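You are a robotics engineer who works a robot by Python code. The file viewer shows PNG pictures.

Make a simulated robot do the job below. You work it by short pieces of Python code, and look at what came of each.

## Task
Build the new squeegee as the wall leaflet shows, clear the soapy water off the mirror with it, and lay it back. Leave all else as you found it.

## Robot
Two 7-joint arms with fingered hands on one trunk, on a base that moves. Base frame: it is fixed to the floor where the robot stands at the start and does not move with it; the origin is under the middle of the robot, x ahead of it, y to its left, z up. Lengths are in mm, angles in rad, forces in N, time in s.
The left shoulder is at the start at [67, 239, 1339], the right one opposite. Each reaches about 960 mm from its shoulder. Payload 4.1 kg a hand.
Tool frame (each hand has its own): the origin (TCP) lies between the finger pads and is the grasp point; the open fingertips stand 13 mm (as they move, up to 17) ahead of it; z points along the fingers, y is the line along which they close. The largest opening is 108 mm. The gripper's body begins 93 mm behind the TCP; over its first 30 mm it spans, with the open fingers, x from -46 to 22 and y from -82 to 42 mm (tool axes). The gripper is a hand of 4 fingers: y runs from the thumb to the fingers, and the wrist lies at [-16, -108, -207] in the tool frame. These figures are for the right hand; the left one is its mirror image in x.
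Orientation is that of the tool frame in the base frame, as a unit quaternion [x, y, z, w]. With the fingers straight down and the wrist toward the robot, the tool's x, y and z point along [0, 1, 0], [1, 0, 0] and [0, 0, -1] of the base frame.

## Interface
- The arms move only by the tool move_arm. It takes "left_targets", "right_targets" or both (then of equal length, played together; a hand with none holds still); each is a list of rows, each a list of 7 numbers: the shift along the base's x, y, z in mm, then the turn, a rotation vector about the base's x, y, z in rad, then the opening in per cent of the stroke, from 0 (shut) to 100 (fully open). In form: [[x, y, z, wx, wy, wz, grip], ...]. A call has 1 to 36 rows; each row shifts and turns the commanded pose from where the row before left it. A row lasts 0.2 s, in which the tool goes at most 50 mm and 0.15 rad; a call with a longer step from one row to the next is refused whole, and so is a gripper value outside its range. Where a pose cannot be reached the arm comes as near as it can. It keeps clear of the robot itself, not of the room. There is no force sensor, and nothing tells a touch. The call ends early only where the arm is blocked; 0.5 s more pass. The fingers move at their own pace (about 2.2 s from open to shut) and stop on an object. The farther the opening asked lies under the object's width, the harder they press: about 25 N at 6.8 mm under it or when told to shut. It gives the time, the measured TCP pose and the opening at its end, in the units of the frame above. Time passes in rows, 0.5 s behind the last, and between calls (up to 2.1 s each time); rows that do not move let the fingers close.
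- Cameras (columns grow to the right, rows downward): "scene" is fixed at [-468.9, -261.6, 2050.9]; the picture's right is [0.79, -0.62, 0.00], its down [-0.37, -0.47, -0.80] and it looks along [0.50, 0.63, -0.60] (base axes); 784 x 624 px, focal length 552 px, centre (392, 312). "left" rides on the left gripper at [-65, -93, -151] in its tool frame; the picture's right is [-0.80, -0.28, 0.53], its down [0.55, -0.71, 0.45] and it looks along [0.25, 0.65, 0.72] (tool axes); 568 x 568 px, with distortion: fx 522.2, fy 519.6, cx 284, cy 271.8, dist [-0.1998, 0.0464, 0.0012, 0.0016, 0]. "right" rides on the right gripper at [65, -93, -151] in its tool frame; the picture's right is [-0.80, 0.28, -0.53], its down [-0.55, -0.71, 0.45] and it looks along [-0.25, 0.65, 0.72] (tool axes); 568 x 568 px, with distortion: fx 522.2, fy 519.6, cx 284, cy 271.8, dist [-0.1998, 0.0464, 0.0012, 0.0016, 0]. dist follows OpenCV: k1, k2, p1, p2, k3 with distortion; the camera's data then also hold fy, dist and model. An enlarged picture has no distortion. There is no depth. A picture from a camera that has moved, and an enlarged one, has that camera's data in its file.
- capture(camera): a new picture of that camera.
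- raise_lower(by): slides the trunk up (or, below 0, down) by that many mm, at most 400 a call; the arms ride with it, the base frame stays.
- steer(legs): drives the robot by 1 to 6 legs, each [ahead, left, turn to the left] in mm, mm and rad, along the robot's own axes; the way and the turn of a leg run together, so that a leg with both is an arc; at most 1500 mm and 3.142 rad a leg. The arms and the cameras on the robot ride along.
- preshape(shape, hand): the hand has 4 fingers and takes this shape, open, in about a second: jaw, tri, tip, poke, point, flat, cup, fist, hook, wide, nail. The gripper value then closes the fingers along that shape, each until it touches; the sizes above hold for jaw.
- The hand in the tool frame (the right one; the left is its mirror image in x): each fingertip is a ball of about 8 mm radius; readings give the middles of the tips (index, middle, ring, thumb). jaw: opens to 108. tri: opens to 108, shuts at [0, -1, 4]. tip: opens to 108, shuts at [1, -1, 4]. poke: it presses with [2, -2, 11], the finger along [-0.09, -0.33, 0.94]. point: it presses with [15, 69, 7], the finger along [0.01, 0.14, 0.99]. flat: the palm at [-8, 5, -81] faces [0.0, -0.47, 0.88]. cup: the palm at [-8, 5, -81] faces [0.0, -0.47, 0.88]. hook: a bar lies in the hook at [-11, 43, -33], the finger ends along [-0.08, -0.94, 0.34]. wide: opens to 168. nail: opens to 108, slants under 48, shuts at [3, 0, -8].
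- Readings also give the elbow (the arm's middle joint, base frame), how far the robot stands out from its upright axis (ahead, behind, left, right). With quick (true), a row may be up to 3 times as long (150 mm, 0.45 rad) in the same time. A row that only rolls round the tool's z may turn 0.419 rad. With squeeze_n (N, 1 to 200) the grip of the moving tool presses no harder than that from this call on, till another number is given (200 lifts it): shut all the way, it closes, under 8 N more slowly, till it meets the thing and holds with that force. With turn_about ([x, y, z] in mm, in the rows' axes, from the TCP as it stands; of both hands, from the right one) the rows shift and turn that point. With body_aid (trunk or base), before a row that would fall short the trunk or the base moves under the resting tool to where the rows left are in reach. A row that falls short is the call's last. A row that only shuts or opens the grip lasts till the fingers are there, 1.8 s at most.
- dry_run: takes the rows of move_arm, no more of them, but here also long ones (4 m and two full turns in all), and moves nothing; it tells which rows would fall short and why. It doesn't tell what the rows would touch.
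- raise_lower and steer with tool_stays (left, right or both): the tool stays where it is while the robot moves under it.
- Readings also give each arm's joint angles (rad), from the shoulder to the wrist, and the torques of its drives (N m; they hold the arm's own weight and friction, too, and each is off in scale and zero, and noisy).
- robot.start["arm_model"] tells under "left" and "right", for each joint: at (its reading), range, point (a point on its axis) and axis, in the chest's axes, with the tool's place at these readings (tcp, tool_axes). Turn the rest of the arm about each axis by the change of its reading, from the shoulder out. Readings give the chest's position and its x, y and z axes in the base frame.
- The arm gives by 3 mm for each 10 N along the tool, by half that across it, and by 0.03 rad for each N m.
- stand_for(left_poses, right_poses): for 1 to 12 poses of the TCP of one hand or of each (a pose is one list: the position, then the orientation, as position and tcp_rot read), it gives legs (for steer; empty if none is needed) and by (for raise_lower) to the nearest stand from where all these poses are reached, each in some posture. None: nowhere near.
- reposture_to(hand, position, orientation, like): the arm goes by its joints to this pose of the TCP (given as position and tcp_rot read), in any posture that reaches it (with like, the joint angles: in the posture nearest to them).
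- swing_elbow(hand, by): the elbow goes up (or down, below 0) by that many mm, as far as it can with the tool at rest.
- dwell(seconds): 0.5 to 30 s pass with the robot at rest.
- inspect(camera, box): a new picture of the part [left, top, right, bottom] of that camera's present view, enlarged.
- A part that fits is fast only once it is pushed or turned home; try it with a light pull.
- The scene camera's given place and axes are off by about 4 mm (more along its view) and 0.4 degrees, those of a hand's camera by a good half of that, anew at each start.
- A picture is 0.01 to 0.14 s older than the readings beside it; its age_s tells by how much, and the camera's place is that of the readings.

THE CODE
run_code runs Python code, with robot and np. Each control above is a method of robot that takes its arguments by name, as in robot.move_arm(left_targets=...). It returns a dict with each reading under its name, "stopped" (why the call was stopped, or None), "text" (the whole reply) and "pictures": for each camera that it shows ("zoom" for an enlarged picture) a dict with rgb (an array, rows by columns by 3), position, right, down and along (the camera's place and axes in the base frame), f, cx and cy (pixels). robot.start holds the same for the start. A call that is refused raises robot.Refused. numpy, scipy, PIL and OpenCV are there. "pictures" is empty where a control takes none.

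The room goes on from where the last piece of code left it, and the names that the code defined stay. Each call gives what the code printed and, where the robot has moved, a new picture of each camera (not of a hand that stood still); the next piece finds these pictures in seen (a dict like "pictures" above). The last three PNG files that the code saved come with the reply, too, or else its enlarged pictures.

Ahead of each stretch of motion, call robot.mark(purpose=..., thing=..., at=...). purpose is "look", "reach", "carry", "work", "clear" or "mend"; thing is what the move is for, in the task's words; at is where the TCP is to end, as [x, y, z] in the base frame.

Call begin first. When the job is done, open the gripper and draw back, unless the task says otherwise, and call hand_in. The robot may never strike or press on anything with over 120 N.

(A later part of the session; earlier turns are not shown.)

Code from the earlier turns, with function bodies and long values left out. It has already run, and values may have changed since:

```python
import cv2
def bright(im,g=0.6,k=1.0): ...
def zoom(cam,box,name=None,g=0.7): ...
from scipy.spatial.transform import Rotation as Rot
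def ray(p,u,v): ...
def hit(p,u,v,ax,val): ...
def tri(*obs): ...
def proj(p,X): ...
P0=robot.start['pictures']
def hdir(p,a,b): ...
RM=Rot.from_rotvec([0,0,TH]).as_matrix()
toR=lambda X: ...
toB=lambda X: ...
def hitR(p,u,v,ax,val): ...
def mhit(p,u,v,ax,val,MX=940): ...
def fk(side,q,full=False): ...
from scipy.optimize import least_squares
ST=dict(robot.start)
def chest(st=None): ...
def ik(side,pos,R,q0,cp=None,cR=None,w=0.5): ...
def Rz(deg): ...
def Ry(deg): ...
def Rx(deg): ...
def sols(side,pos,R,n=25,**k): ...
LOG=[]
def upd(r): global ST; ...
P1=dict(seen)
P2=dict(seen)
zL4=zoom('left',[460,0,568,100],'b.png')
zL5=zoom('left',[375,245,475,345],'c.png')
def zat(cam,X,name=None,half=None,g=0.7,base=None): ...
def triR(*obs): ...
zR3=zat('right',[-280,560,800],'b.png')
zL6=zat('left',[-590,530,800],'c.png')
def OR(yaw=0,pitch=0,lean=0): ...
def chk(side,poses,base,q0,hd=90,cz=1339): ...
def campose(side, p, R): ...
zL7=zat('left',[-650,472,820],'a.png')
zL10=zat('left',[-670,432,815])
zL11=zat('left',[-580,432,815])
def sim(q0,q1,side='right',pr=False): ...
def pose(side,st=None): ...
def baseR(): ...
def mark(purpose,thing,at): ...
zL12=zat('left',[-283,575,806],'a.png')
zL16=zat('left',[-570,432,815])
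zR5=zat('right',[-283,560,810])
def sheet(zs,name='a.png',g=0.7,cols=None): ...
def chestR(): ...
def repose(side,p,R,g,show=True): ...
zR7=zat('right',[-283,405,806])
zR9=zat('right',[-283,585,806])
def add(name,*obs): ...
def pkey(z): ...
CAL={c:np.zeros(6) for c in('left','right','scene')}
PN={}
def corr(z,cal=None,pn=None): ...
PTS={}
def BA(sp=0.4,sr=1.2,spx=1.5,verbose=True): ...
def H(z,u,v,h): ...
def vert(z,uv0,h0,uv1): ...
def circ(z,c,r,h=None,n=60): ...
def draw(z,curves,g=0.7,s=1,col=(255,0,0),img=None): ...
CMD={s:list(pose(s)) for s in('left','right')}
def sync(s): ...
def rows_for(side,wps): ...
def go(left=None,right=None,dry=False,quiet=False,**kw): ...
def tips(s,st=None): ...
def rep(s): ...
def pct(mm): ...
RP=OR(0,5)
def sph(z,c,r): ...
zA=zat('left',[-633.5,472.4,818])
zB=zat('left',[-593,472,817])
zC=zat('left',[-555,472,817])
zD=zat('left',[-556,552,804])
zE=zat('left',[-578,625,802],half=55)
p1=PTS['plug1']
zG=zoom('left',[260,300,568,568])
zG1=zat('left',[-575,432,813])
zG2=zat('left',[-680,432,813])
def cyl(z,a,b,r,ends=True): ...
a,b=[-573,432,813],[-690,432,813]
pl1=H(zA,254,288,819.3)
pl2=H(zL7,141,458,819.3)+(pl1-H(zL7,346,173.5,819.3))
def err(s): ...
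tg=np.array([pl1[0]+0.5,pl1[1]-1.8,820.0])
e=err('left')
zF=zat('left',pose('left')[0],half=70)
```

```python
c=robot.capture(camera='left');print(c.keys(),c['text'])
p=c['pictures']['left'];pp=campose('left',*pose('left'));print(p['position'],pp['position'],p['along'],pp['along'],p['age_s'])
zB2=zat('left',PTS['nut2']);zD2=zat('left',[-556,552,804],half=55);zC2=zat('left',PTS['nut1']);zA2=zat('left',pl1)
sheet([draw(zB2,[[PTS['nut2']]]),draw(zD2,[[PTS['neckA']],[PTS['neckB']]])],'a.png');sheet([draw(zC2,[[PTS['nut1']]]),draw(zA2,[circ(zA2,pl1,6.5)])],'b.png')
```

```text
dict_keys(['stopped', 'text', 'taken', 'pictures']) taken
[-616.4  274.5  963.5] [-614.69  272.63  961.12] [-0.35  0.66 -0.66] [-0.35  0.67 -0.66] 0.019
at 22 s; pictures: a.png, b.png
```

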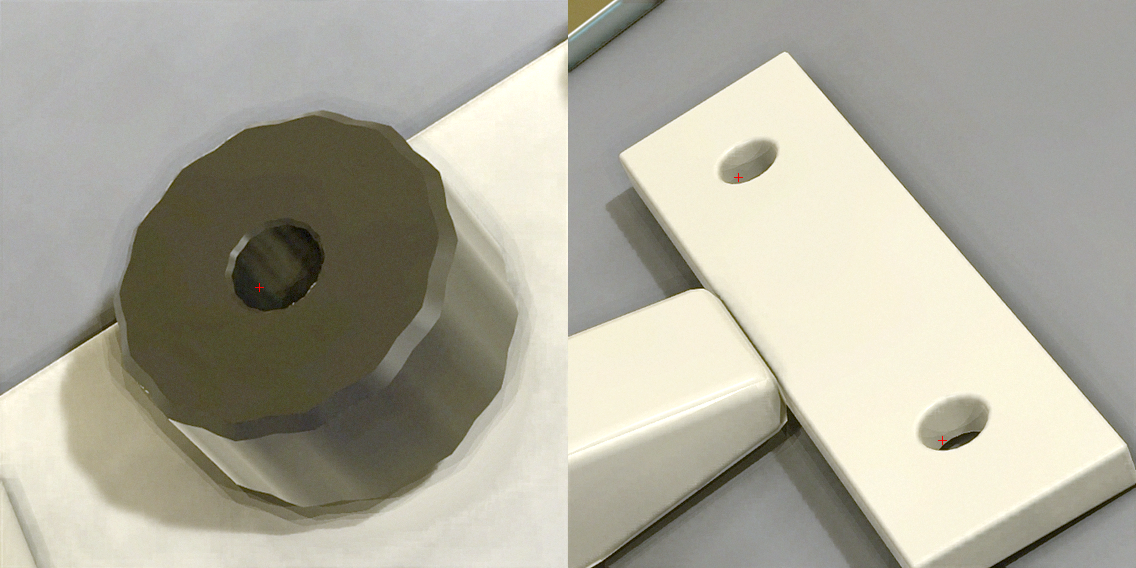

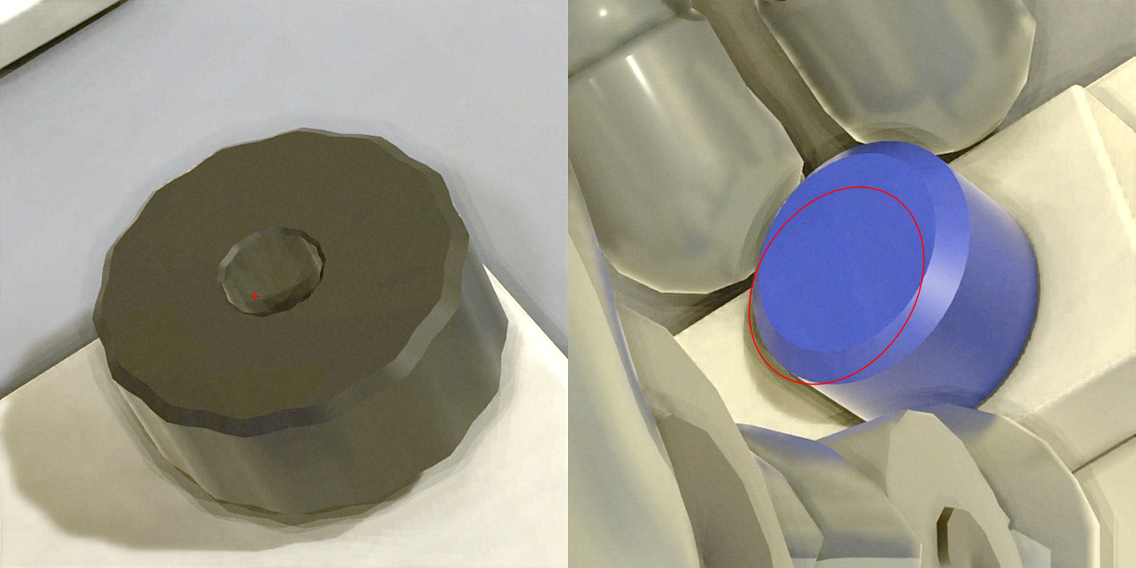

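```python
print(LOG[-1]['text'])
r=upd(robot.dwell(seconds=0.5));print(r['text']);rep('left')
p=robot.capture(camera='left')['pictures']['left'];pp=campose('left',*pose('left'));print(p['position'],pp['position'])
zD3=zat('left',[-556,552,804],half=55);zA3=zat('left',pl1,half=70)
sheet([draw(zD3,[[PTS['neckA']],[PTS['neckB']]]),draw(zA3,[sph(zA3,t,8) for t in tips('left')[[0,1,3]]]+[circ(zA3,pl1,6.5)])],'a.png')
```

```text
clock: 21.7
left_position: [-695.5, 368.0, 819.3]
left_tcp_rot: [-0.073, 0.996, 0.042, -0.003]
left_finger_gap: 20.7
left_shape: tri
left_fingertips: [[-8.6, 17.3, 3.4], [10.0, 16.9, 4.3], [26.7, -8.5, -61.0], [-1.0, -16.4, 2.7]]
left_joint angles: [0.0, 0.499, -0.304, 1.82, 0.162, -0.981, 0.483]
left_joint torques: [9.06, 7.78, 5.81, 8.44, -1.88, 1.28, 0.09]
left_elbow: [-700.7, -101.3, 1002.2]
right_position: [-162.9, 380.0, 870.3]
right_tcp_rot: [-0.461, 0.878, 0.114, -0.061]
right_finger_gap: 107.9
right_shape: jaw
right_fingertips: [[8.7, 61.0, 3.7], [-10.0, 61.1, 4.1], [-27.7, 61.6, -0.4], [-6.2, -60.4, 1.8]]
right_joint angles: [0.422, 1.086, -1.241, 1.993, 0.037, -0.319, 0.894]
right_joint torques: [12.77, 11.81, 7.27, 5.55, -0.99, 0.73, 0.06]
right_elbow: [245.8, 134.0, 1166.1]
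left joints allow a turn about the tool's z of: [4.887, -3.491]
trunk travel left (down, up): [-846.0, 94.0]
robot x, y, heading: [-277.6, -145.0, 1.702]
stands out: [619.0, 289.0, 493.0, 627.0]
chest position: [-277.8, -140.0, 1340.8]
chest axes: [[-0.1313, 0.9913, -0.0024], [-0.9913, -0.1313, 0.0003], [-0.0001, 0.0024, 1.0]]
clock: 22.2
left_position: [-695.5, 368.5, 819.3]
left_tcp_rot: [-0.073, 0.996, 0.042, -0.002]
left_finger_gap: 19.5
left_shape: tri
left_fingertips: [[-9.2, 19.3, 4.7], [7.9, 18.7, 3.9], [27.3, -8.1, -60.7], [1.0, -19.3, 3.6]]
left_joint angles: [0.0, 0.499, -0.304, 1.82, 0.162, -0.981, 0.483]
left_joint torques: [8.25, 7.81, 5.88, 8.52, -1.63, 1.25, 0.12]
left_elbow: [-700.7, -101.3, 1002.2]
right_position: [-163.0, 380.2, 870.3]
right_tcp_rot: [-0.461, 0.878, 0.114, -0.061]
right_finger_gap: 107.9
right_shape: jaw
right_fingertips: [[8.7, 61.0, 3.7], [-10.0, 61.1, 4.1], [-27.7, 61.6, -0.4], [-6.2, -60.4, 1.8]]
right_joint angles: [0.422, 1.086, -1.241, 1.993, 0.037, -0.319, 0.894]
right_joint torques: [12.28, 12.12, 7.27, 5.79, -1.03, 0.7, 0.05]
right_elbow: [245.8, 134.0, 1166.1]
trunk travel left (down, up): [-846.0, 94.0]
robot x, y, heading: [-277.6, -145.0, 1.702]
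stands out: [621.0, 289.0, 493.0, 627.0]
chest position: [-277.9, -139.7, 1340.8]
chest axes: [[-0.1312, 0.9913, -0.0026], [-0.9914, -0.1312, 0.0002], [-0.0001, 0.0026, 1.0]]
left t 22.2 tcp [-633.39  467.25  819.3 ] err [-0.08 -1.47 -1.6 ] rot err mrad [-3.14 -2.15 -2.12] gap 19.5 
   q [ 0.    0.5  -0.3   1.82  0.16 -0.98  0.48] tau [ 8.25  7.81  5.88  8.52 -1.63  1.25  0.12] elbow [-708.    3. 1002.]
[-616.4  274.9  963.6] [-614.98  273.1   961.26]
at 22 s; pictures: scene, a.png
```

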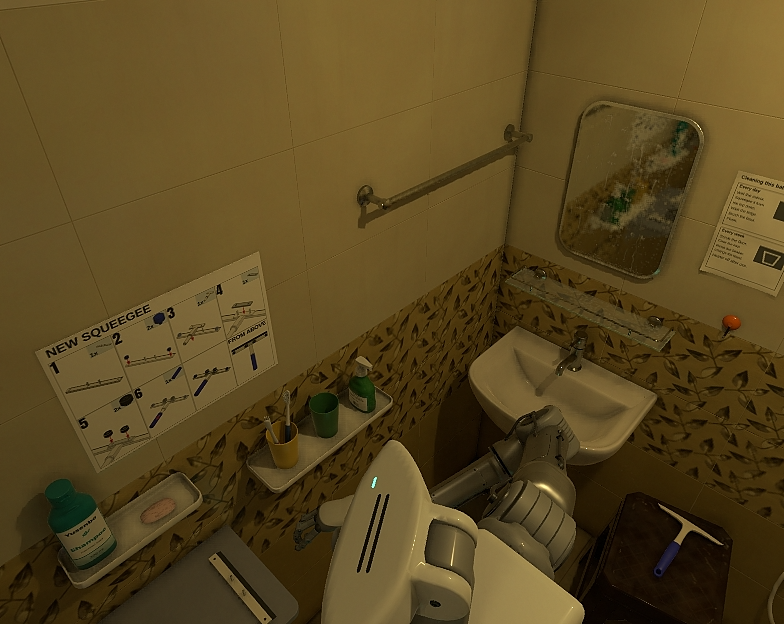

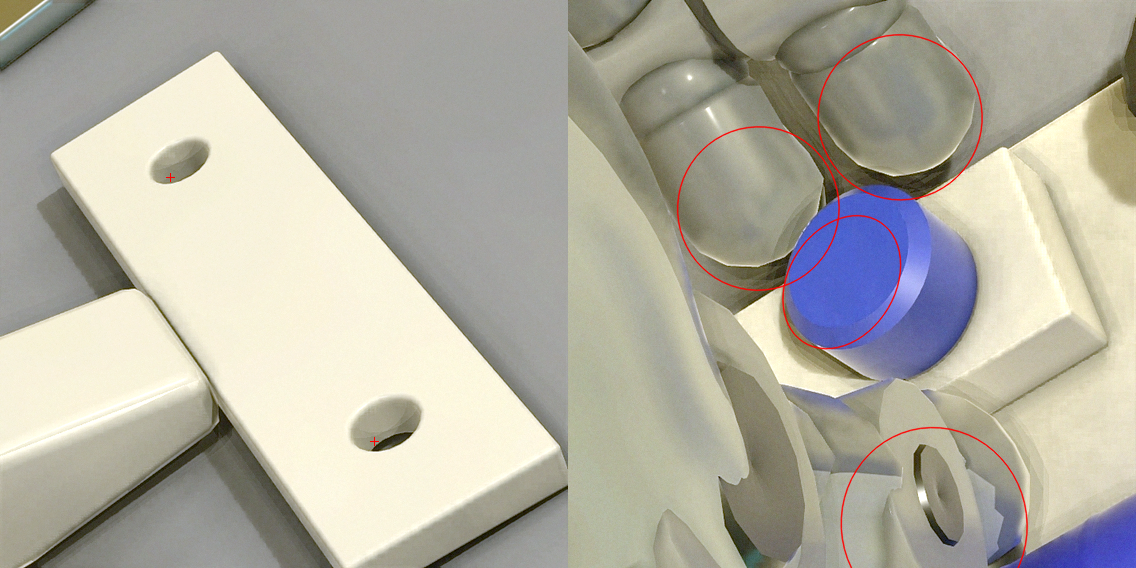

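```python
def camintool(z,side,st):
    Rt=Rot.from_quat(st[side+'_tcp_rot']).as_matrix();t=np.array(st[side+'_position'])
    Rc_=np.array([z['right'],z['down'],z['along']]).T
    return Rt.T@(z['position']-t),Rt.T@Rc_
np.set_printoptions(precision=2,suppress=True,linewidth=180)
for side,L in(('left',[('start',P0['left'],robot.start),('P1',P1['left'],LOG[0]),('zL4',zL4,zL4['st']),('P2',P2['left'],zL4['st']),('zL12',zL12,zL12['st']),('zA',zA,zA['st']),('zA2',zA2,zA2['st']),('zA3',zA3,zA3['st'])]),('right',[('start',P0['right'],robot.start),('P1',P1['right'],LOG[0]),('zR3',zR3,zR3['st']),('zR5',zR5,zR5['st']),('zR7',zR7,zR7['st'])])):
    R0=None
    for n,z,st in L:
        p,R=camintool(z,side,st);R0=R if R0 is None else R0
        print(side,n,p,Rot.from_matrix(R@R0.T).as_rotvec()*1e3)
for st in [robot.start]+LOG:
    out=[]
    for side in('left','right'):
        T,A=fk(side,st[side+'_joint angles']);cp,cR=chest(st);out+=[toR(cp+cR@T-st[side+'_position']),Rot.from_matrix(cR@A@Rot.from_quat(st[side+'_tcp_rot']).as_matrix().T).as_rotvec()*1e3]
    print(st['clock'],*out)
```

```text
left start [ -66.07  -93.82 -150.24] [ 0.  0. -0.]
left P1 [ -64.29  -92.64 -152.82] [ 3.63 -1.1   0.31]
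left zL4 [ -62.1   -94.4  -151.79] [ 2.8   1.61 -1.1 ]
left P2 [ -62.1   -94.4  -151.79] [ 2.8   1.61 -1.1 ]
left zL12 [ -64.49  -94.16 -150.19] [ 1.32  1.89 -1.24]
left zA [ -63.64  -95.01 -151.53] [ 4.01 -0.95 -3.27]
left zA2 [ -64.65  -91.53 -152.44] [ 3.92 -2.23 -2.24]
left zA3 [ -64.93  -91.64 -152.4 ] [ 3.74 -0.43 -2.  ]
right start [  65.05  -92.82 -152.48] [ 0. -0. -0.]
right P1 [  65.09  -91.64 -151.2 ] [ 0.05 -0.02  0.  ]
right zR3 [  66.41  -93.78 -151.7 ] [ 1.06 -0.7  -2.09]
right zR5 [  65.4   -92.22 -151.79] [ 0.41 -0.54 -1.27]
right zR7 [  64.37  -93.37 -151.06] [ 0.96  1.09 -1.52]
0.0 [-3.44 -2.63  0.99] [ 1.59 -2.92 -1.37] [-3.09 -1.31  1.46] [ 0.6  -2.88 -1.8 ]
2.9 [-4.19 -1.67  3.08] [ 0.6  -2.39 -0.64] [-3.94 -1.67  2.05] [ 1.54 -4.16  1.79]
5.9 [-3.18 -1.89  2.18] [ 3.37 -0.83  0.5 ] [-5.05 -3.16  0.92] [ 1.81 -2.12  0.49]
10.3 [ 0.85 -1.51  2.49] [1.5  2.57 1.57] [ 2.31 -3.55  1.82] [3.08 1.55 0.18]
12.3 [ 1.33 -3.76  1.69] [ 4.85  4.32 -0.63] [ 3.   -4.58  1.56] [ 2.69 -0.72  1.38]
16.6 [ 2.29 -4.65  1.46] [-0.15  2.4  -1.  ] [ 1.5  -3.15  1.9 ] [2.05 3.61 0.27]
17.5 [ 2.27 -4.57  1.46] [-0.15  2.41 -0.9 ] [ 1.34 -3.11  2.  ] [2.05 3.61 0.38]
20.2 [ 2.06 -4.48  3.47] [ 2.79 -0.14  0.07] [ 1.32 -3.26  2.06] [2.16 3.56 0.38]
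21.7 [ 2.02 -2.02  3.02] [ 1.    0.18 -0.5 ] [ 1.51 -3.3   2.04] [2.35 3.63 0.38]
22.2 [ 1.91 -2.27  2.88] [ 0.66  2.11 -0.52] [ 1.58 -3.32  1.96] [2.16 3.56 0.27]
at 22 s; pictures: none, as the robot has not moved
```

```python
MOUNT={}
for side,L in(('left',[(P0['left'],robot.start),(P1['left'],LOG[0]),(zL4,zL4['st']),(zL12,zL12['st']),(zA,zA['st']),(zA2,zA2['st'])]),('right',[(P0['right'],robot.start),(P1['right'],LOG[0]),(zR3,zR3['st']),(zR5,zR5['st']),(zR7,zR7['st'])])):
    c=[camintool(z,side,st) for z,st in L]
    MOUNT[side]=(np.mean([a for a,b in c],0),Rot.from_matrix([b for a,b in c]).mean().as_matrix());print(side,*MOUNT[side])
MOUNT['left']=(np.array([-64.8,-93.1,-151.4]),MOUNT['left'][1]);MOUNT['right']=(np.array([65.0,-93.0,-151.4]),MOUNT['right'][1])
def prior_tool(z):
    if 'pt' not in z:
        c=z['cam'];mp,mR=MOUNT[c];Rt=Rot.from_quat(z['st'][c+'_tcp_rot']).as_matrix();t=np.array(z['st'][c+'_position'])
        Rc_=Rot.from_matrix(np.array([z['right'],z['down'],z['along']]).T).as_matrix();R2=Rc_@mR.T
        Rm=Rot.from_matrix([Rt,R2]).mean().as_matrix();t2=z['position']-Rm@mp
        z['pt']=((t+t2)/2,Rm)
    return z['pt']
def tool_of(z,pn=None):
    if pn is None: pn=PN.get(pkey(z),np.zeros(6))
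    t,R=prior_tool(z);return t+pn[:3],Rot.from_rotvec(pn[3:]*1e-3).as_matrix()@R
def toolR(z):
    t,R=tool_of(z);return toR(t),RM.T@R
def corr(z,cal=None,pn=None):
    c=z['cam'];cal=CAL[c] if cal is None else cal
    o={k:v for k,v in z.items() if k in('f','fy','cx','cy','dist')}
    dR=Rot.from_rotvec(cal[3:]*1e-3).as_matrix()
    if c=='scene':
        o['position']=np.array(z['position'])+cal[:3];A=dR@np.array([z['right'],z['down'],z['along']]).T
    else:
        t,R=tool_of(z,pn);mp,mR=MOUNT[c];o['position']=t+R@(mp+cal[:3]);A=R@dR@mR
    o['right'],o['down'],o['along']=A.T
    return o
add('nut2',(zB2,275,265));add('nut1',(zC2,271,271));add('neckA',(zD2,180,161));add('neckB',(zD2,386,423));add('plug1',(zA2,279,257))
zE2=zat('left',[-578,625,802],half=60);zE2['position']=zD2['position'];
for k in('right','down','along','st'): zE2[k]=zD2[k]
sheet([zE2])
BA(sp=0.7,sr=1.3,spx=1.0)
print(toolR(zA2)[0],toolR(zA)[0])
```

```text
left [ -64.21  -93.59 -151.5 ] [[-0.8   0.55  0.25]
 [-0.28 -0.71  0.65]
 [ 0.53  0.45  0.72]]
right [  65.26  -92.77 -151.65] [[-0.8  -0.55 -0.25]
 [ 0.28 -0.71  0.65]
 [-0.53  0.45  0.72]]
rms px 0.554547660459771
left [-0.42 -0.48 -0.58  0.96 -1.05 -0.84]
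right [-1.57 -0.41  0.82  1.37 -1.93  1.68]
scene [-1.68  2.82 -0.62  2.38  3.82 -1.53]
left [-678.9  186.5 1141.9] [ 0.1   0.15  0.08 -0.76 -0.66  0.55]
left [-617.7  275.7  994.1] [ 0.51 -0.4  -0.03  0.22 -0.16 -0.45]
left [-616.4  274.5  963.5] [-0.47  0.46  0.23 -0.15 -0.36  0.49]
left [-531.9  217.1 1141.7] [-0.11 -0.31 -0.16  0.7   1.08 -0.47]
right [-604.3  274.8 1570.8] [-0.28 -0.01 -0.06  0.04  0.16  0.11]
right [-458.9  305.8 1570.3] [ 0.47 -0.23  0.28  0.02 -1.   -0.38]
right [-93.1 254.1 992.5] [-0.14  0.26 -0.31 -0.49  0.19  0.2 ]
cFL [-496.43  463.06  800.58]
cFR [-468.79  463.17  800.58]
cNL [-496.3   415.29  800.47]
cNR [-468.7   415.26  799.95]
hole1 [-286.27  599.21  807.09]
hole2 [-286.58  400.87  806.88]
lipF [-264.3   610.09  799.84]
neckA [-555.61  575.71  804.91]
neckB [-555.56  527.56  804.85]
nut1 [-554.73  472.35  817.96]
nut2 [-592.8   471.89  818.64]
plateA [-552.8   625.31  802.85]
plateB [-600.98  625.39  802.82]
plug1 [-632.83  470.89  821.56]
rFB [-296.02  609.85  806.85]
rFF [-276.44  609.98  806.92]
stud1 [-286.52  523.9   828.13]
stud2 [-286.6   475.95  828.14]
trayFR [-543.39  486.9   801.55]
trayNR [-543.01  411.65  800.79]
[-633.88  467.96  820.04] [-633.71  470.02  851.  ]
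at 22 s; pictures: a.png
```

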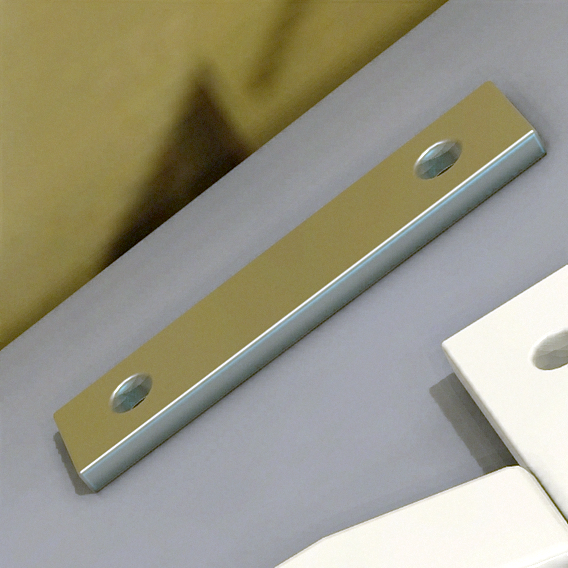

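```python
OFF={'left':toolR(zA2)[0]-CMD['left'][0]};print(OFF)
CMD['left'][0]=toolR(zA2)[0].copy()   # from here on CMD is the best estimate of the true place
tg=np.array([-632.6,469.4,821.2])
mark('reach','first blue plug',tg)
r=go(left=[(tg,RP,None,1),(None,None,0,1)],squeeze_n=12);print(ST['left_fingertips'])
zF=zat('left',CMD['left'][0],half=60)
mark('carry','first blue plug',tg+[0,0,22])
r=go(left=[(tg+[0,0,10],RP,0,2),(tg+[0,0,24],RP,0,1)]);print(ST['left_fingertips'])
zF2=zat('left',CMD['left'][0],half=60);sheet([zF,zF2])
```

```text
{'left': array([-0.57, -0.76, -0.86])}
left t 23.7 tcp [-632.09  469.89  821.1 ] err [ 0.51  0.49 -0.1 ] rot err mrad [-2.99 -0.15 -2.04] gap 10.7 
   q [ 0.01  0.5  -0.3   1.82  0.16 -0.98  0.48] tau [ 8.38  8.1   5.19  7.48 -1.55  0.76  0.14] elbow [-707.   10. 1001.]
["left joints allow a turn about the tool's z of: [4.887, -3.491]"]
[[-9.6, 10.6, 4.1], [9.0, 11.9, 3.5], [27.3, -7.6, -63.3], [-0.3, -13.3, 2.2]]
left t 24.8 tcp [-632.12  469.69  845.8 ] err [0.48 0.29 0.6 ] rot err mrad [-2.99 -0.15 -2.04] gap 7.9 
   q [ 0.01  0.52 -0.29  1.89  0.18 -1.05  0.49] tau [ 9.41  8.12  6.54  8.81 -1.61  1.07  0.18] elbow [-715.    8. 1007.]
["left joints allow a turn about the tool's z of: [4.887, -3.491]"]
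[[-10.2, 11.4, 5.9], [10.9, 8.8, 2.1], [26.7, -4.8, -71.1], [-0.2, -11.7, 3.6]]
at 25 s; pictures: scene, left, a.png
```

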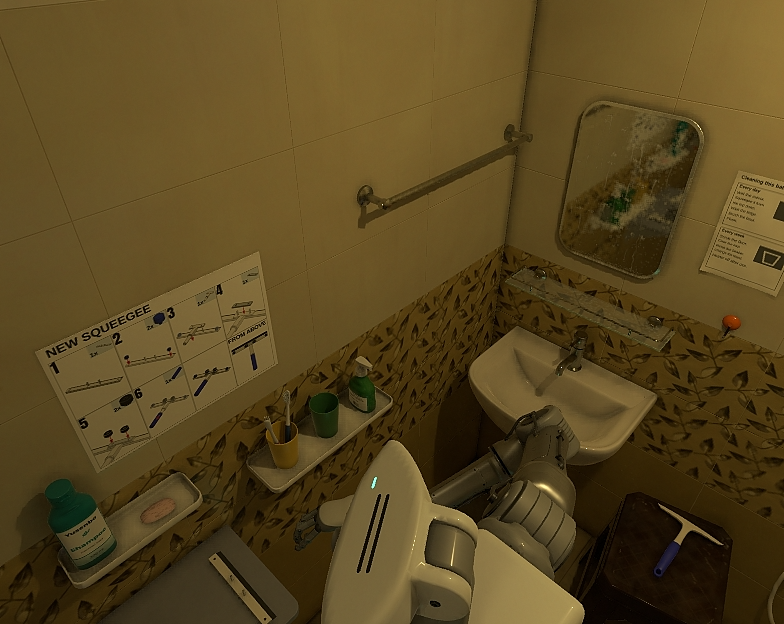

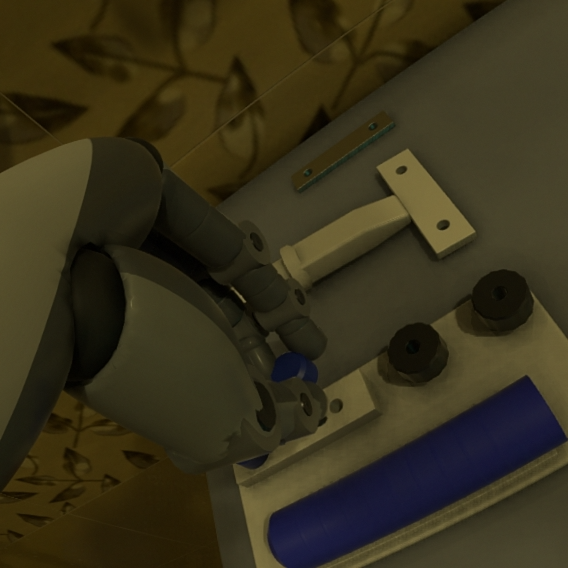

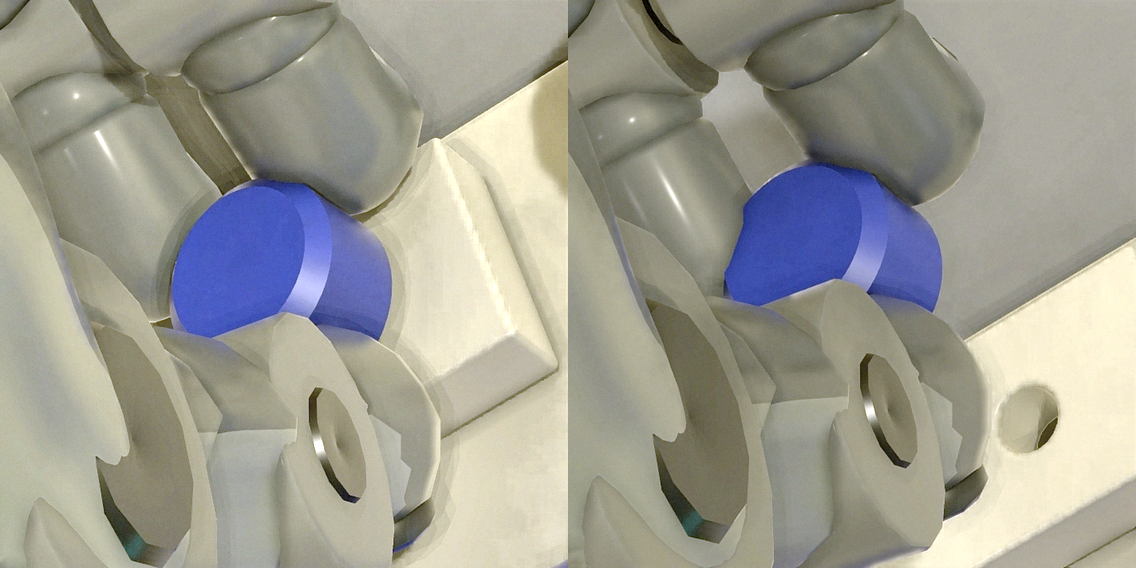

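```python
tg=np.array([-285.9,596.7,832.])
mark('carry','first blue plug',tg)
wp=[([-600,478,862],RP,0,2),([-330,580,860],RP,0,8),(tg+[-8,-3,14],RP,0,2),(tg,RP,0,2)]
go(left=wp,dry=True)
r=go(left=wp);print(ST['left_fingertips'])
zl=zat('left',tg-[0,0,8],half=60);zr=zat('right',tg-[0,0,15]);sheet([zl,zr])
```

```text
14 rows; every row is in reach
left fingertips at the last pose, as now bent (base frame): [[-363.0, 561.0, 828.0], [-383.0, 555.0, 831.0], [-397.0, 534.0, 902.0], [-370.0, 536.0, 828.0]]
left t 28.8 tcp [-287.25  596.11  832.1 ] err [-1.35 -0.59  0.1 ] rot err mrad [-2.99 -0.15 -2.04] gap 4.6 
   q [ 0.61  0.13 -0.88  1.24 -0.09 -1.12  1.1 ] tau [16.26  0.06  5.27  8.13 -2.24  0.83  0.17] elbow [-528.  218. 1034.]
["left joints allow a turn about the tool's z of: [1.92, -1.047]"]
[[-8.7, 9.5, 5.3], [9.1, 9.7, 4.3], [26.7, -4.8, -71.1], [-0.2, -11.7, 3.6]]
at 29 s; pictures: scene, left, a.png
```

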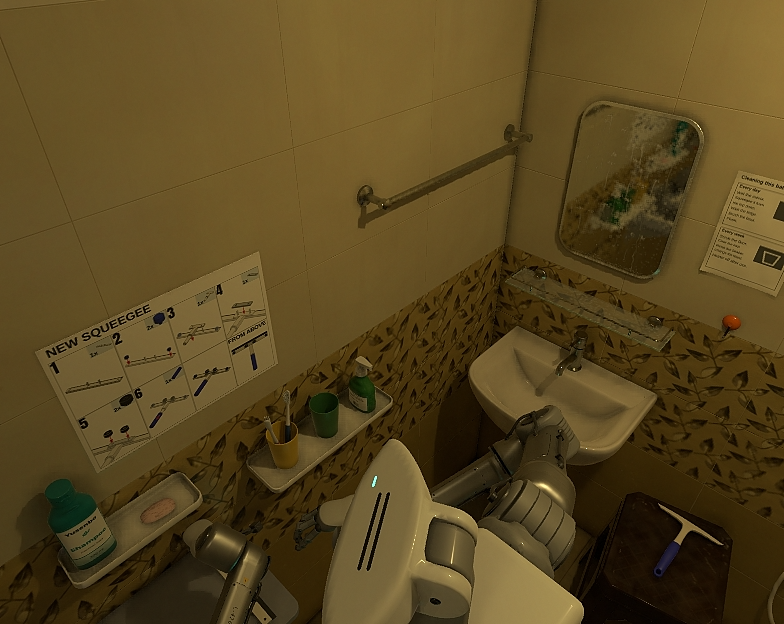

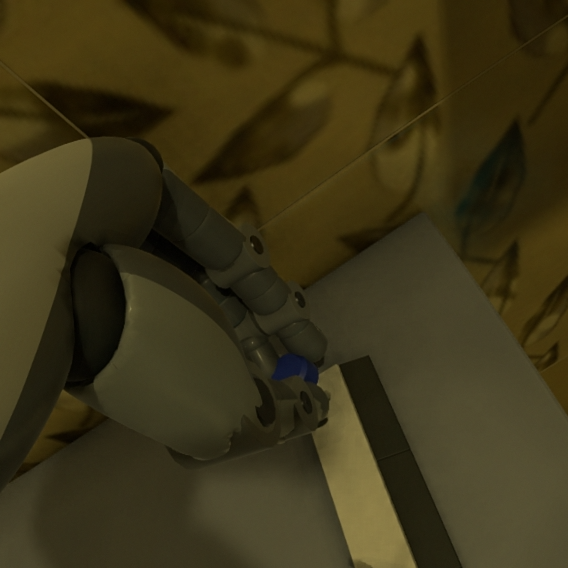

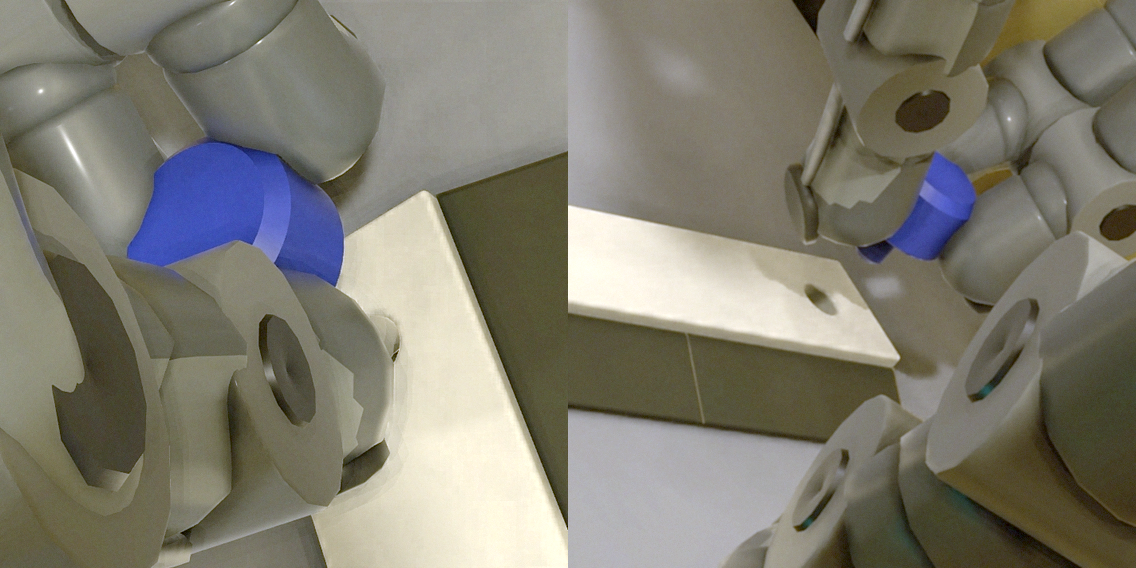

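```python
def crop(im,box,s,grid=20):
    if isinstance(im,dict): im=bright(im['rgb'],0.7)
    x0,y0,x1,y1=box;c=cv2.resize(im[y0:y1,x0:x1],None,fx=s,fy=s,interpolation=cv2.INTER_CUBIC)
    for x in range((x0//grid+1)*grid,x1,grid):
        X=int((x-x0+.5)*s);cv2.line(c,(X,0),(X,8),(255,255,0),1);cv2.putText(c,str(x),(X-12,20),0,0.35,(255,0,0),1)
    for y in range((y0//grid+1)*grid,y1,grid):
        Y=int((y-y0+.5)*s);cv2.line(c,(0,Y),(8,Y),(255,255,0),1);cv2.putText(c,str(y),(10,Y+4),0,0.35,(255,0,0),1)
    return c
def dcrop(z,curves,box,s,g=0.7):
    x0,y0,x1,y1=box;im=draw(z,curves,g=g,s=s);c=im[y0*s:y1*s,x0*s:x1*s].copy()
    for x in range((x0//20+1)*20,x1,20):
        X=int((x-x0+.5)*s);cv2.line(c,(X,0),(X,8),(255,255,0),1);cv2.putText(c,str(x),(X-12,20),0,0.35,(255,0,0),1)
    for y in range((y0//20+1)*20,y1,20):
        Y=int((y-y0+.5)*s);cv2.line(c,(0,Y),(8,Y),(255,255,0),1);cv2.putText(c,str(y),(10,Y+4),0,0.35,(255,0,0),1)
    return c
def resect(z,obs,sp=0.7,sr=1.3,spx=1.0):
    """obs: list of (zoom, point(room), u, v) of the same rest pose as z"""
    def f(x): return np.r_[np.concatenate([(proj(corr(zz,pn=x),toB(X))-[u,v])/spx for zz,X,u,v in obs]),x/([sp]*3+[sr]*3)]
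    s=least_squares(f,np.zeros(6))
    for zz,*_ in obs: PN[pkey(zz)]=s.x
    PN[pkey(z)]=s.x;print('resect',s.x,'res px',s.fun[:-6].round(1),'tool',toolR(z)[0])
zl2=zat('left',[-270,555,803])
sheet([zl2,crop(zr,(220,130,440,330),3)],'b.png')
print(pkey(zr),pkey(zR7),proj(corr(zr),toB([PTS['hole1'],PTS['rFF'],PTS['rFB']])))
```

```text
('right', np.float64(-93.8), np.float64(255.1), np.float64(994.1)) ('right', np.float64(-93.1), np.float64(254.1), np.float64(992.5)) [[249.67 310.57]
 [328.19 369.37]
 [265.59 272.74]]
at 29 s; pictures: b.png
```

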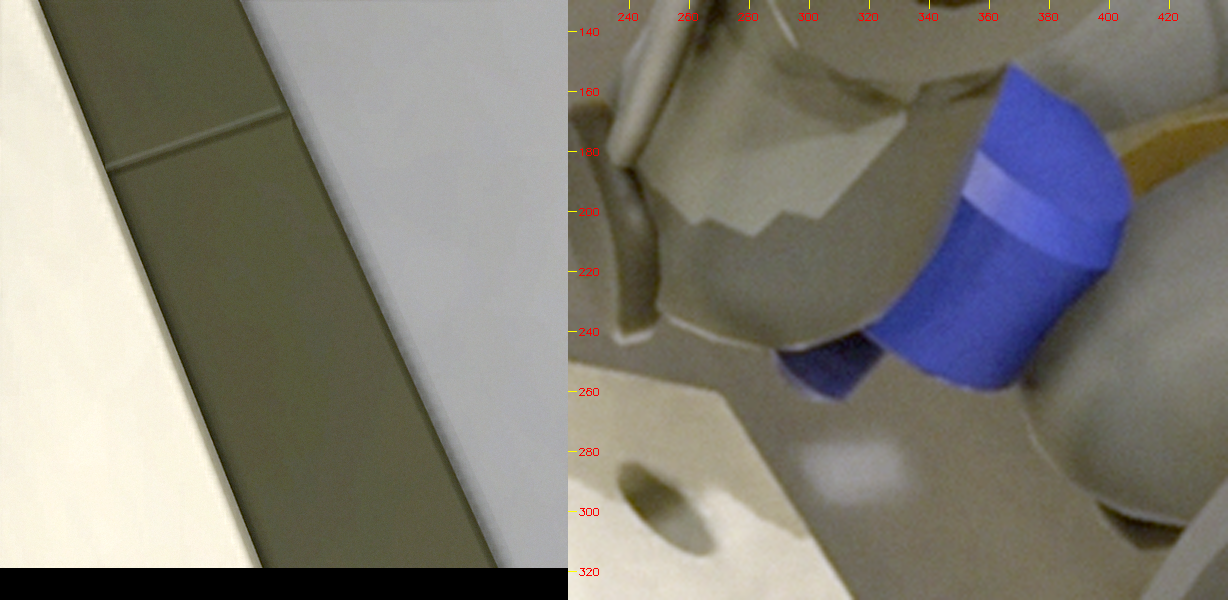

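```python
zl3=zat('left',[-270,610,803])
sheet([crop(zl,(110,120,370,300),4),zl3],'a.png')
```

```text
at 29 s; pictures: a.png
```

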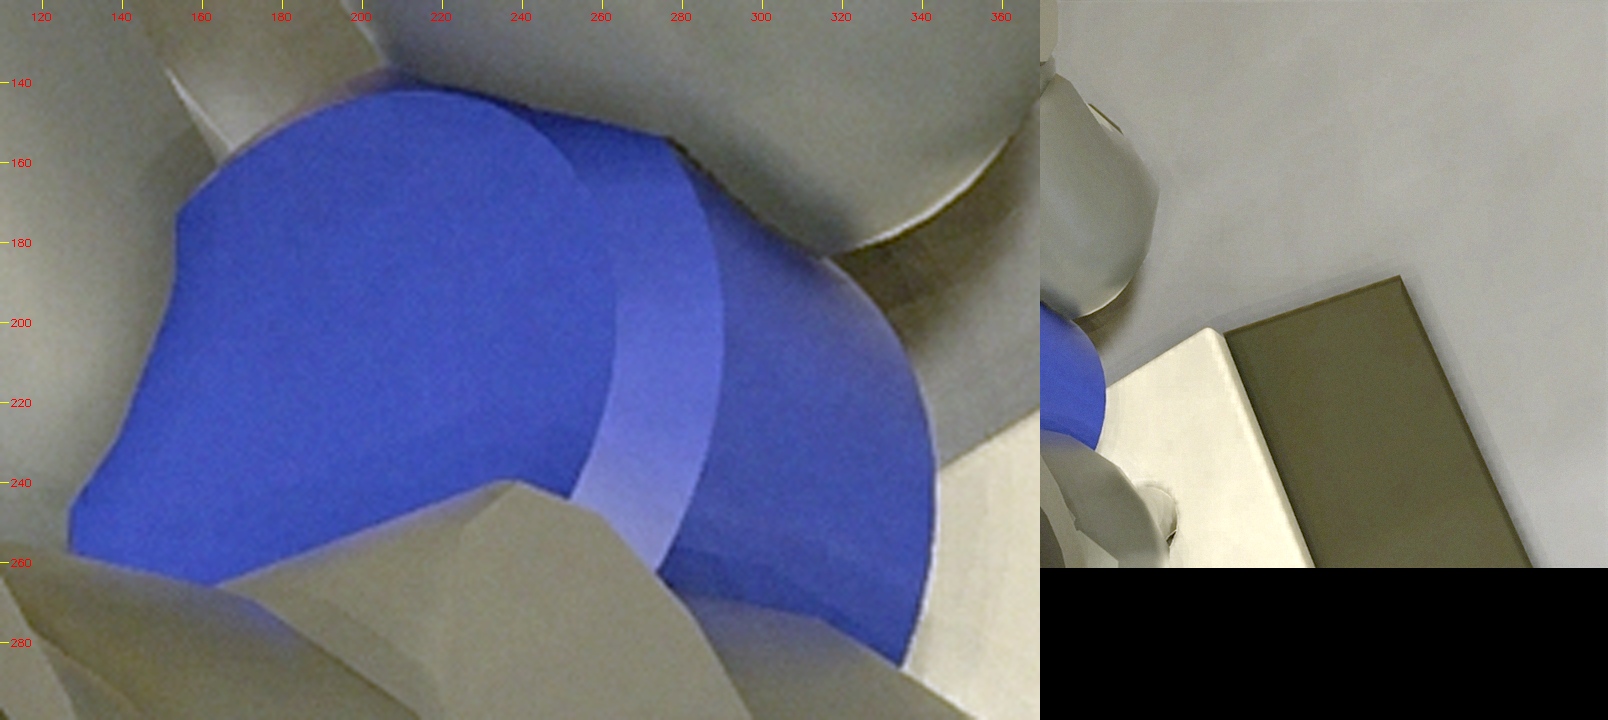

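```python
add('seamFo',(zL12,390,241),(zR9,217,383),(zR5,350,268),(zl2,287,109),(zr,137,422),(zL4,330,88))
add('rFF',(zl3,171,329),(zr,330,358));add('lipF',(zl3,360,276));add('hole1',(zr,252,299));add('rFB',(zr,270,261))
BA(sp=0.7,sr=1.3,spx=1.0,verbose=False);print(PN[pkey(zl)],PN[pkey(zr)],toolR(zl)[0],PTS['hole1'],CAL)
def axisR(tx,ty): return Rot.from_rotvec([tx,ty,0]).as_matrix()
def ring(c,R,r,h,n=200):
    a=np.linspace(0,2*np.pi,n);return c+np.stack([r*np.cos(a),r*np.sin(a),h+0*a],1)@R.T
def curve_res(z,cu,pts):
    uv=proj(corr(z),toB(cu));pts=np.array(pts,float);A=uv[:-1];D=uv[1:]-A;L2=(D**2).sum(1)+1e-12
    t=np.clip(((pts[:,None]-A)*D).sum(2)/L2,0,1);V=pts[:,None]-A-t[...,None]*D;d=np.linalg.norm(V,axis=2);i=d.argmin(1);k=np.arange(len(pts))
    return d[k,i]*np.sign(D[i,0]*V[k,i,1]-D[i,1]*V[k,i,0])
def fit_rev(c0,data,tilt_sig=0.2):
    def f(x):
        R=axisR(*x[3:5]);return np.concatenate([curve_res(z,ring(x[:3],R,r,h),pts) for z,r,h,pts in data]+[x[3:5]/tilt_sig])
    s=least_squares(f,np.r_[c0,0,0],x_scale=[1,1,1,.05,.05],loss='soft_l1');R=axisR(*s.x[3:5])
    print('centre',s.x[:3],'axis',R[:,2].round(3),'rms',np.sqrt((s.fun**2).mean()).round(2));return s.x[:3],R
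data=[(zl,6.5,0,[(175,153),(195,144),(215,142),(240,150),(256,168),(263,195),(261,222),(253,242),(128,248)]),(zl,8,-1.5,[(278,156),(287,176),(290,200),(286,230),(275,260)]),(zl,8,-10,[(325,191),(337,210),(343,235),(342,262),(336,284)]),
 (zr,6.5,0,[(358,180),(375,194),(395,205),(388,165),(400,180)]),(zr,8,-1.5,[(351,194),(370,208),(390,218)]),(zr,8,-10,[(320,241),(335,251),(350,257),(366,259)])]
c,R=fit_rev(tg+[0,2,0],data)
PLUG=lambda c,R,L=7:[ring(c,R,6.5,0),ring(c,R,8,-1.5),ring(c,R,8,-10),ring(c,R,2.5,-10-L)]
print('pin tip',c+R@[0,0,-17],'hole',PTS['hole1'],'in tool',toolR(zl)[1].T@(c-toolR(zl)[0]))
hole=[circ(None,PTS['hole1'],3)]
sheet([dcrop(zl,PLUG(c,R)+hole,(110,120,420,400),3),dcrop(zr,PLUG(c,R)+hole,(220,130,440,330),4)])
```

```text
[ 0.23  1.01  0.26 -0.04  0.02 -0.07] [ 0.41 -0.19 -0.5  -0.14 -0.33 -0.29] [-286.63  597.12  832.66] [-286.47  598.59  807.74] {'left': array([-0.6 , -0.12, -0.94,  0.95, -0.89, -0.11]), 'right': array([-1.3 , -0.44,  1.23,  1.39, -1.97,  2.45]), 'scene': array([-1.78,  3.56, -1.21,  2.13,  4.05, -2.02])}
centre [-286.9   600.36  833.77] axis [0.01 0.01 1.  ] rms 1.01
pin tip [-287.12  600.28  816.78] hole [-286.47  598.59  807.74] in tool [ 0.28  3.33 -0.84]
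at 29 s; pictures: a.png
```

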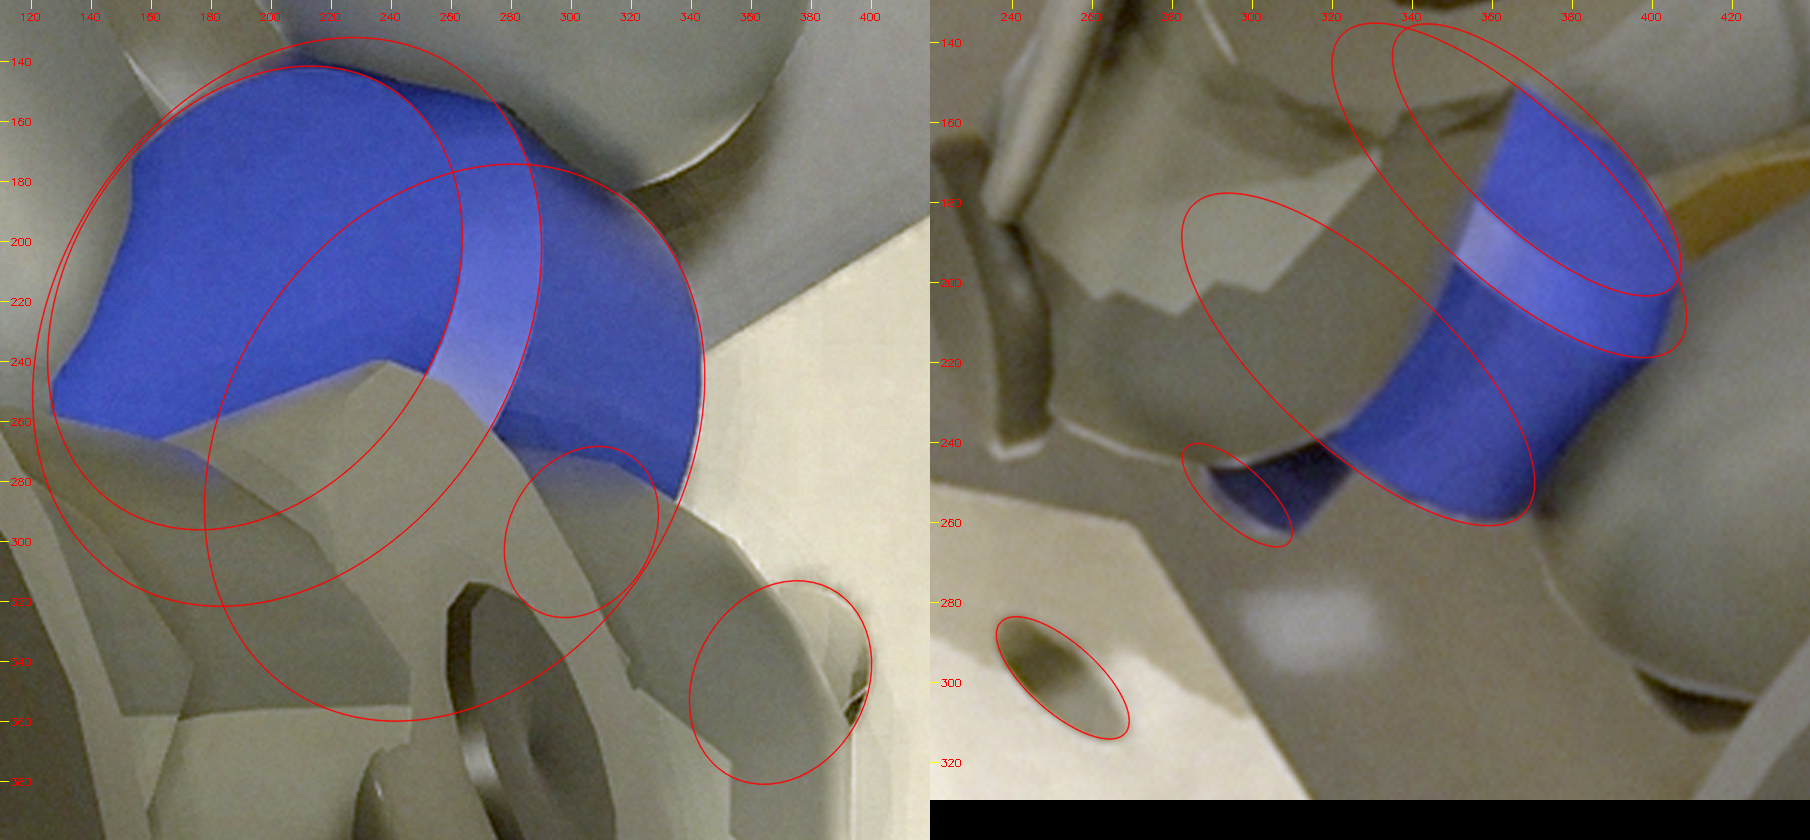

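```python
p=CMD['left'][0]+[0.65,-1.7,0]
mark('carry','first blue plug',p-[0,0,13])
r=go(left=[(p-[0,0,6],RP,0,2),(p-[0,0,13],RP,0,4)]);print(ST['left_fingertips'])
zl=zat('left',CMD['left'][0]-[0,0,8],half=60);zr=zat('right',PTS['hole1']+[0,0,5]);sheet([zl,crop(zr,(160,160,400,380),3)])
```

```text
left t 30.5 tcp [-285.08  596.39  821.9 ] err [0.17 1.39 2.9 ] rot err mrad [-1.15 -2.29 -2.13] gap 5.4 
   q [ 0.6   0.12 -0.88  1.21 -0.1  -1.09  1.11] tau [14.7   1.62  5.13  5.46 -1.24  0.17 -0.01] elbow [-527.  214. 1031.]
["left joints allow a turn about the tool's z of: [1.92, -1.047]"]
[[-9.8, 9.1, 4.0], [9.2, 8.1, 4.2], [26.7, -4.8, -71.1], [-0.4, -12.0, 3.4]]
at 31 s; pictures: scene, left, a.png
```

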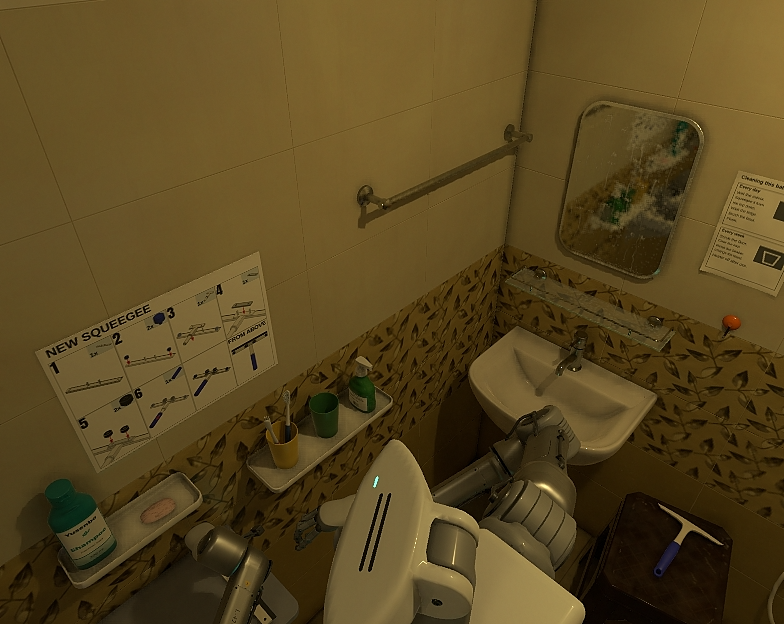

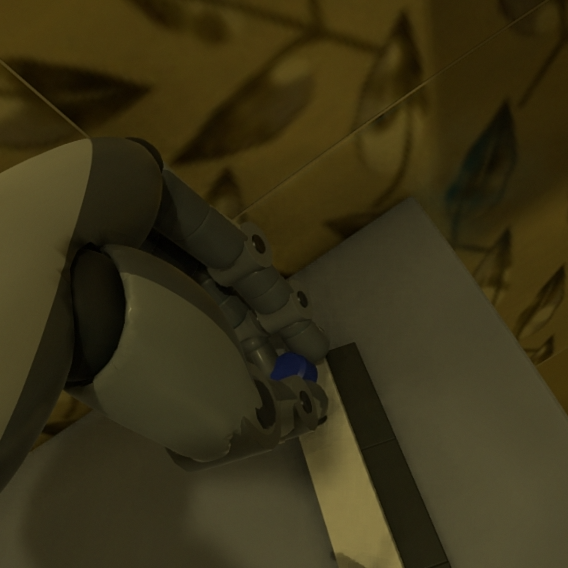

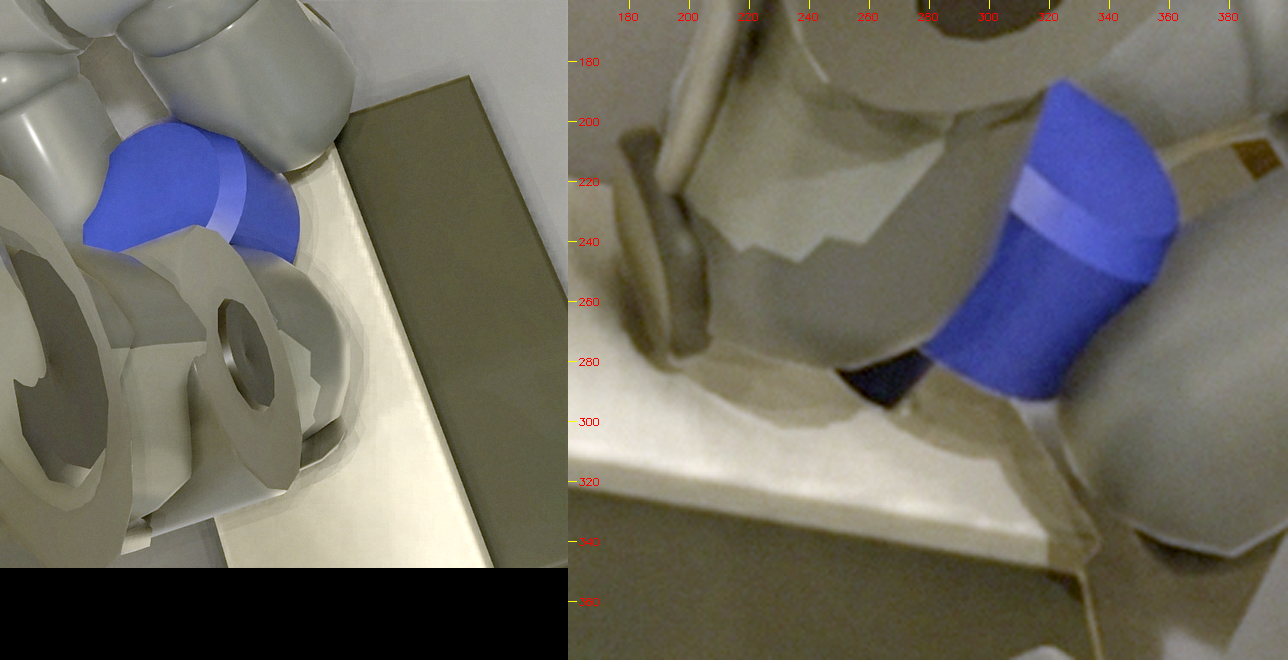

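```python
zl2=zat('left',[-270,560,803]);zr2=zat('right',PTS['stud2']*0.5+PTS['stud1']*0.5-[0,0,10])
sheet([crop(zl,(70,100,330,280),4),zl2],'a.png');sheet([zr,zr2],'b.png')
```

```text
at 31 s; pictures: a.png, b.png
```

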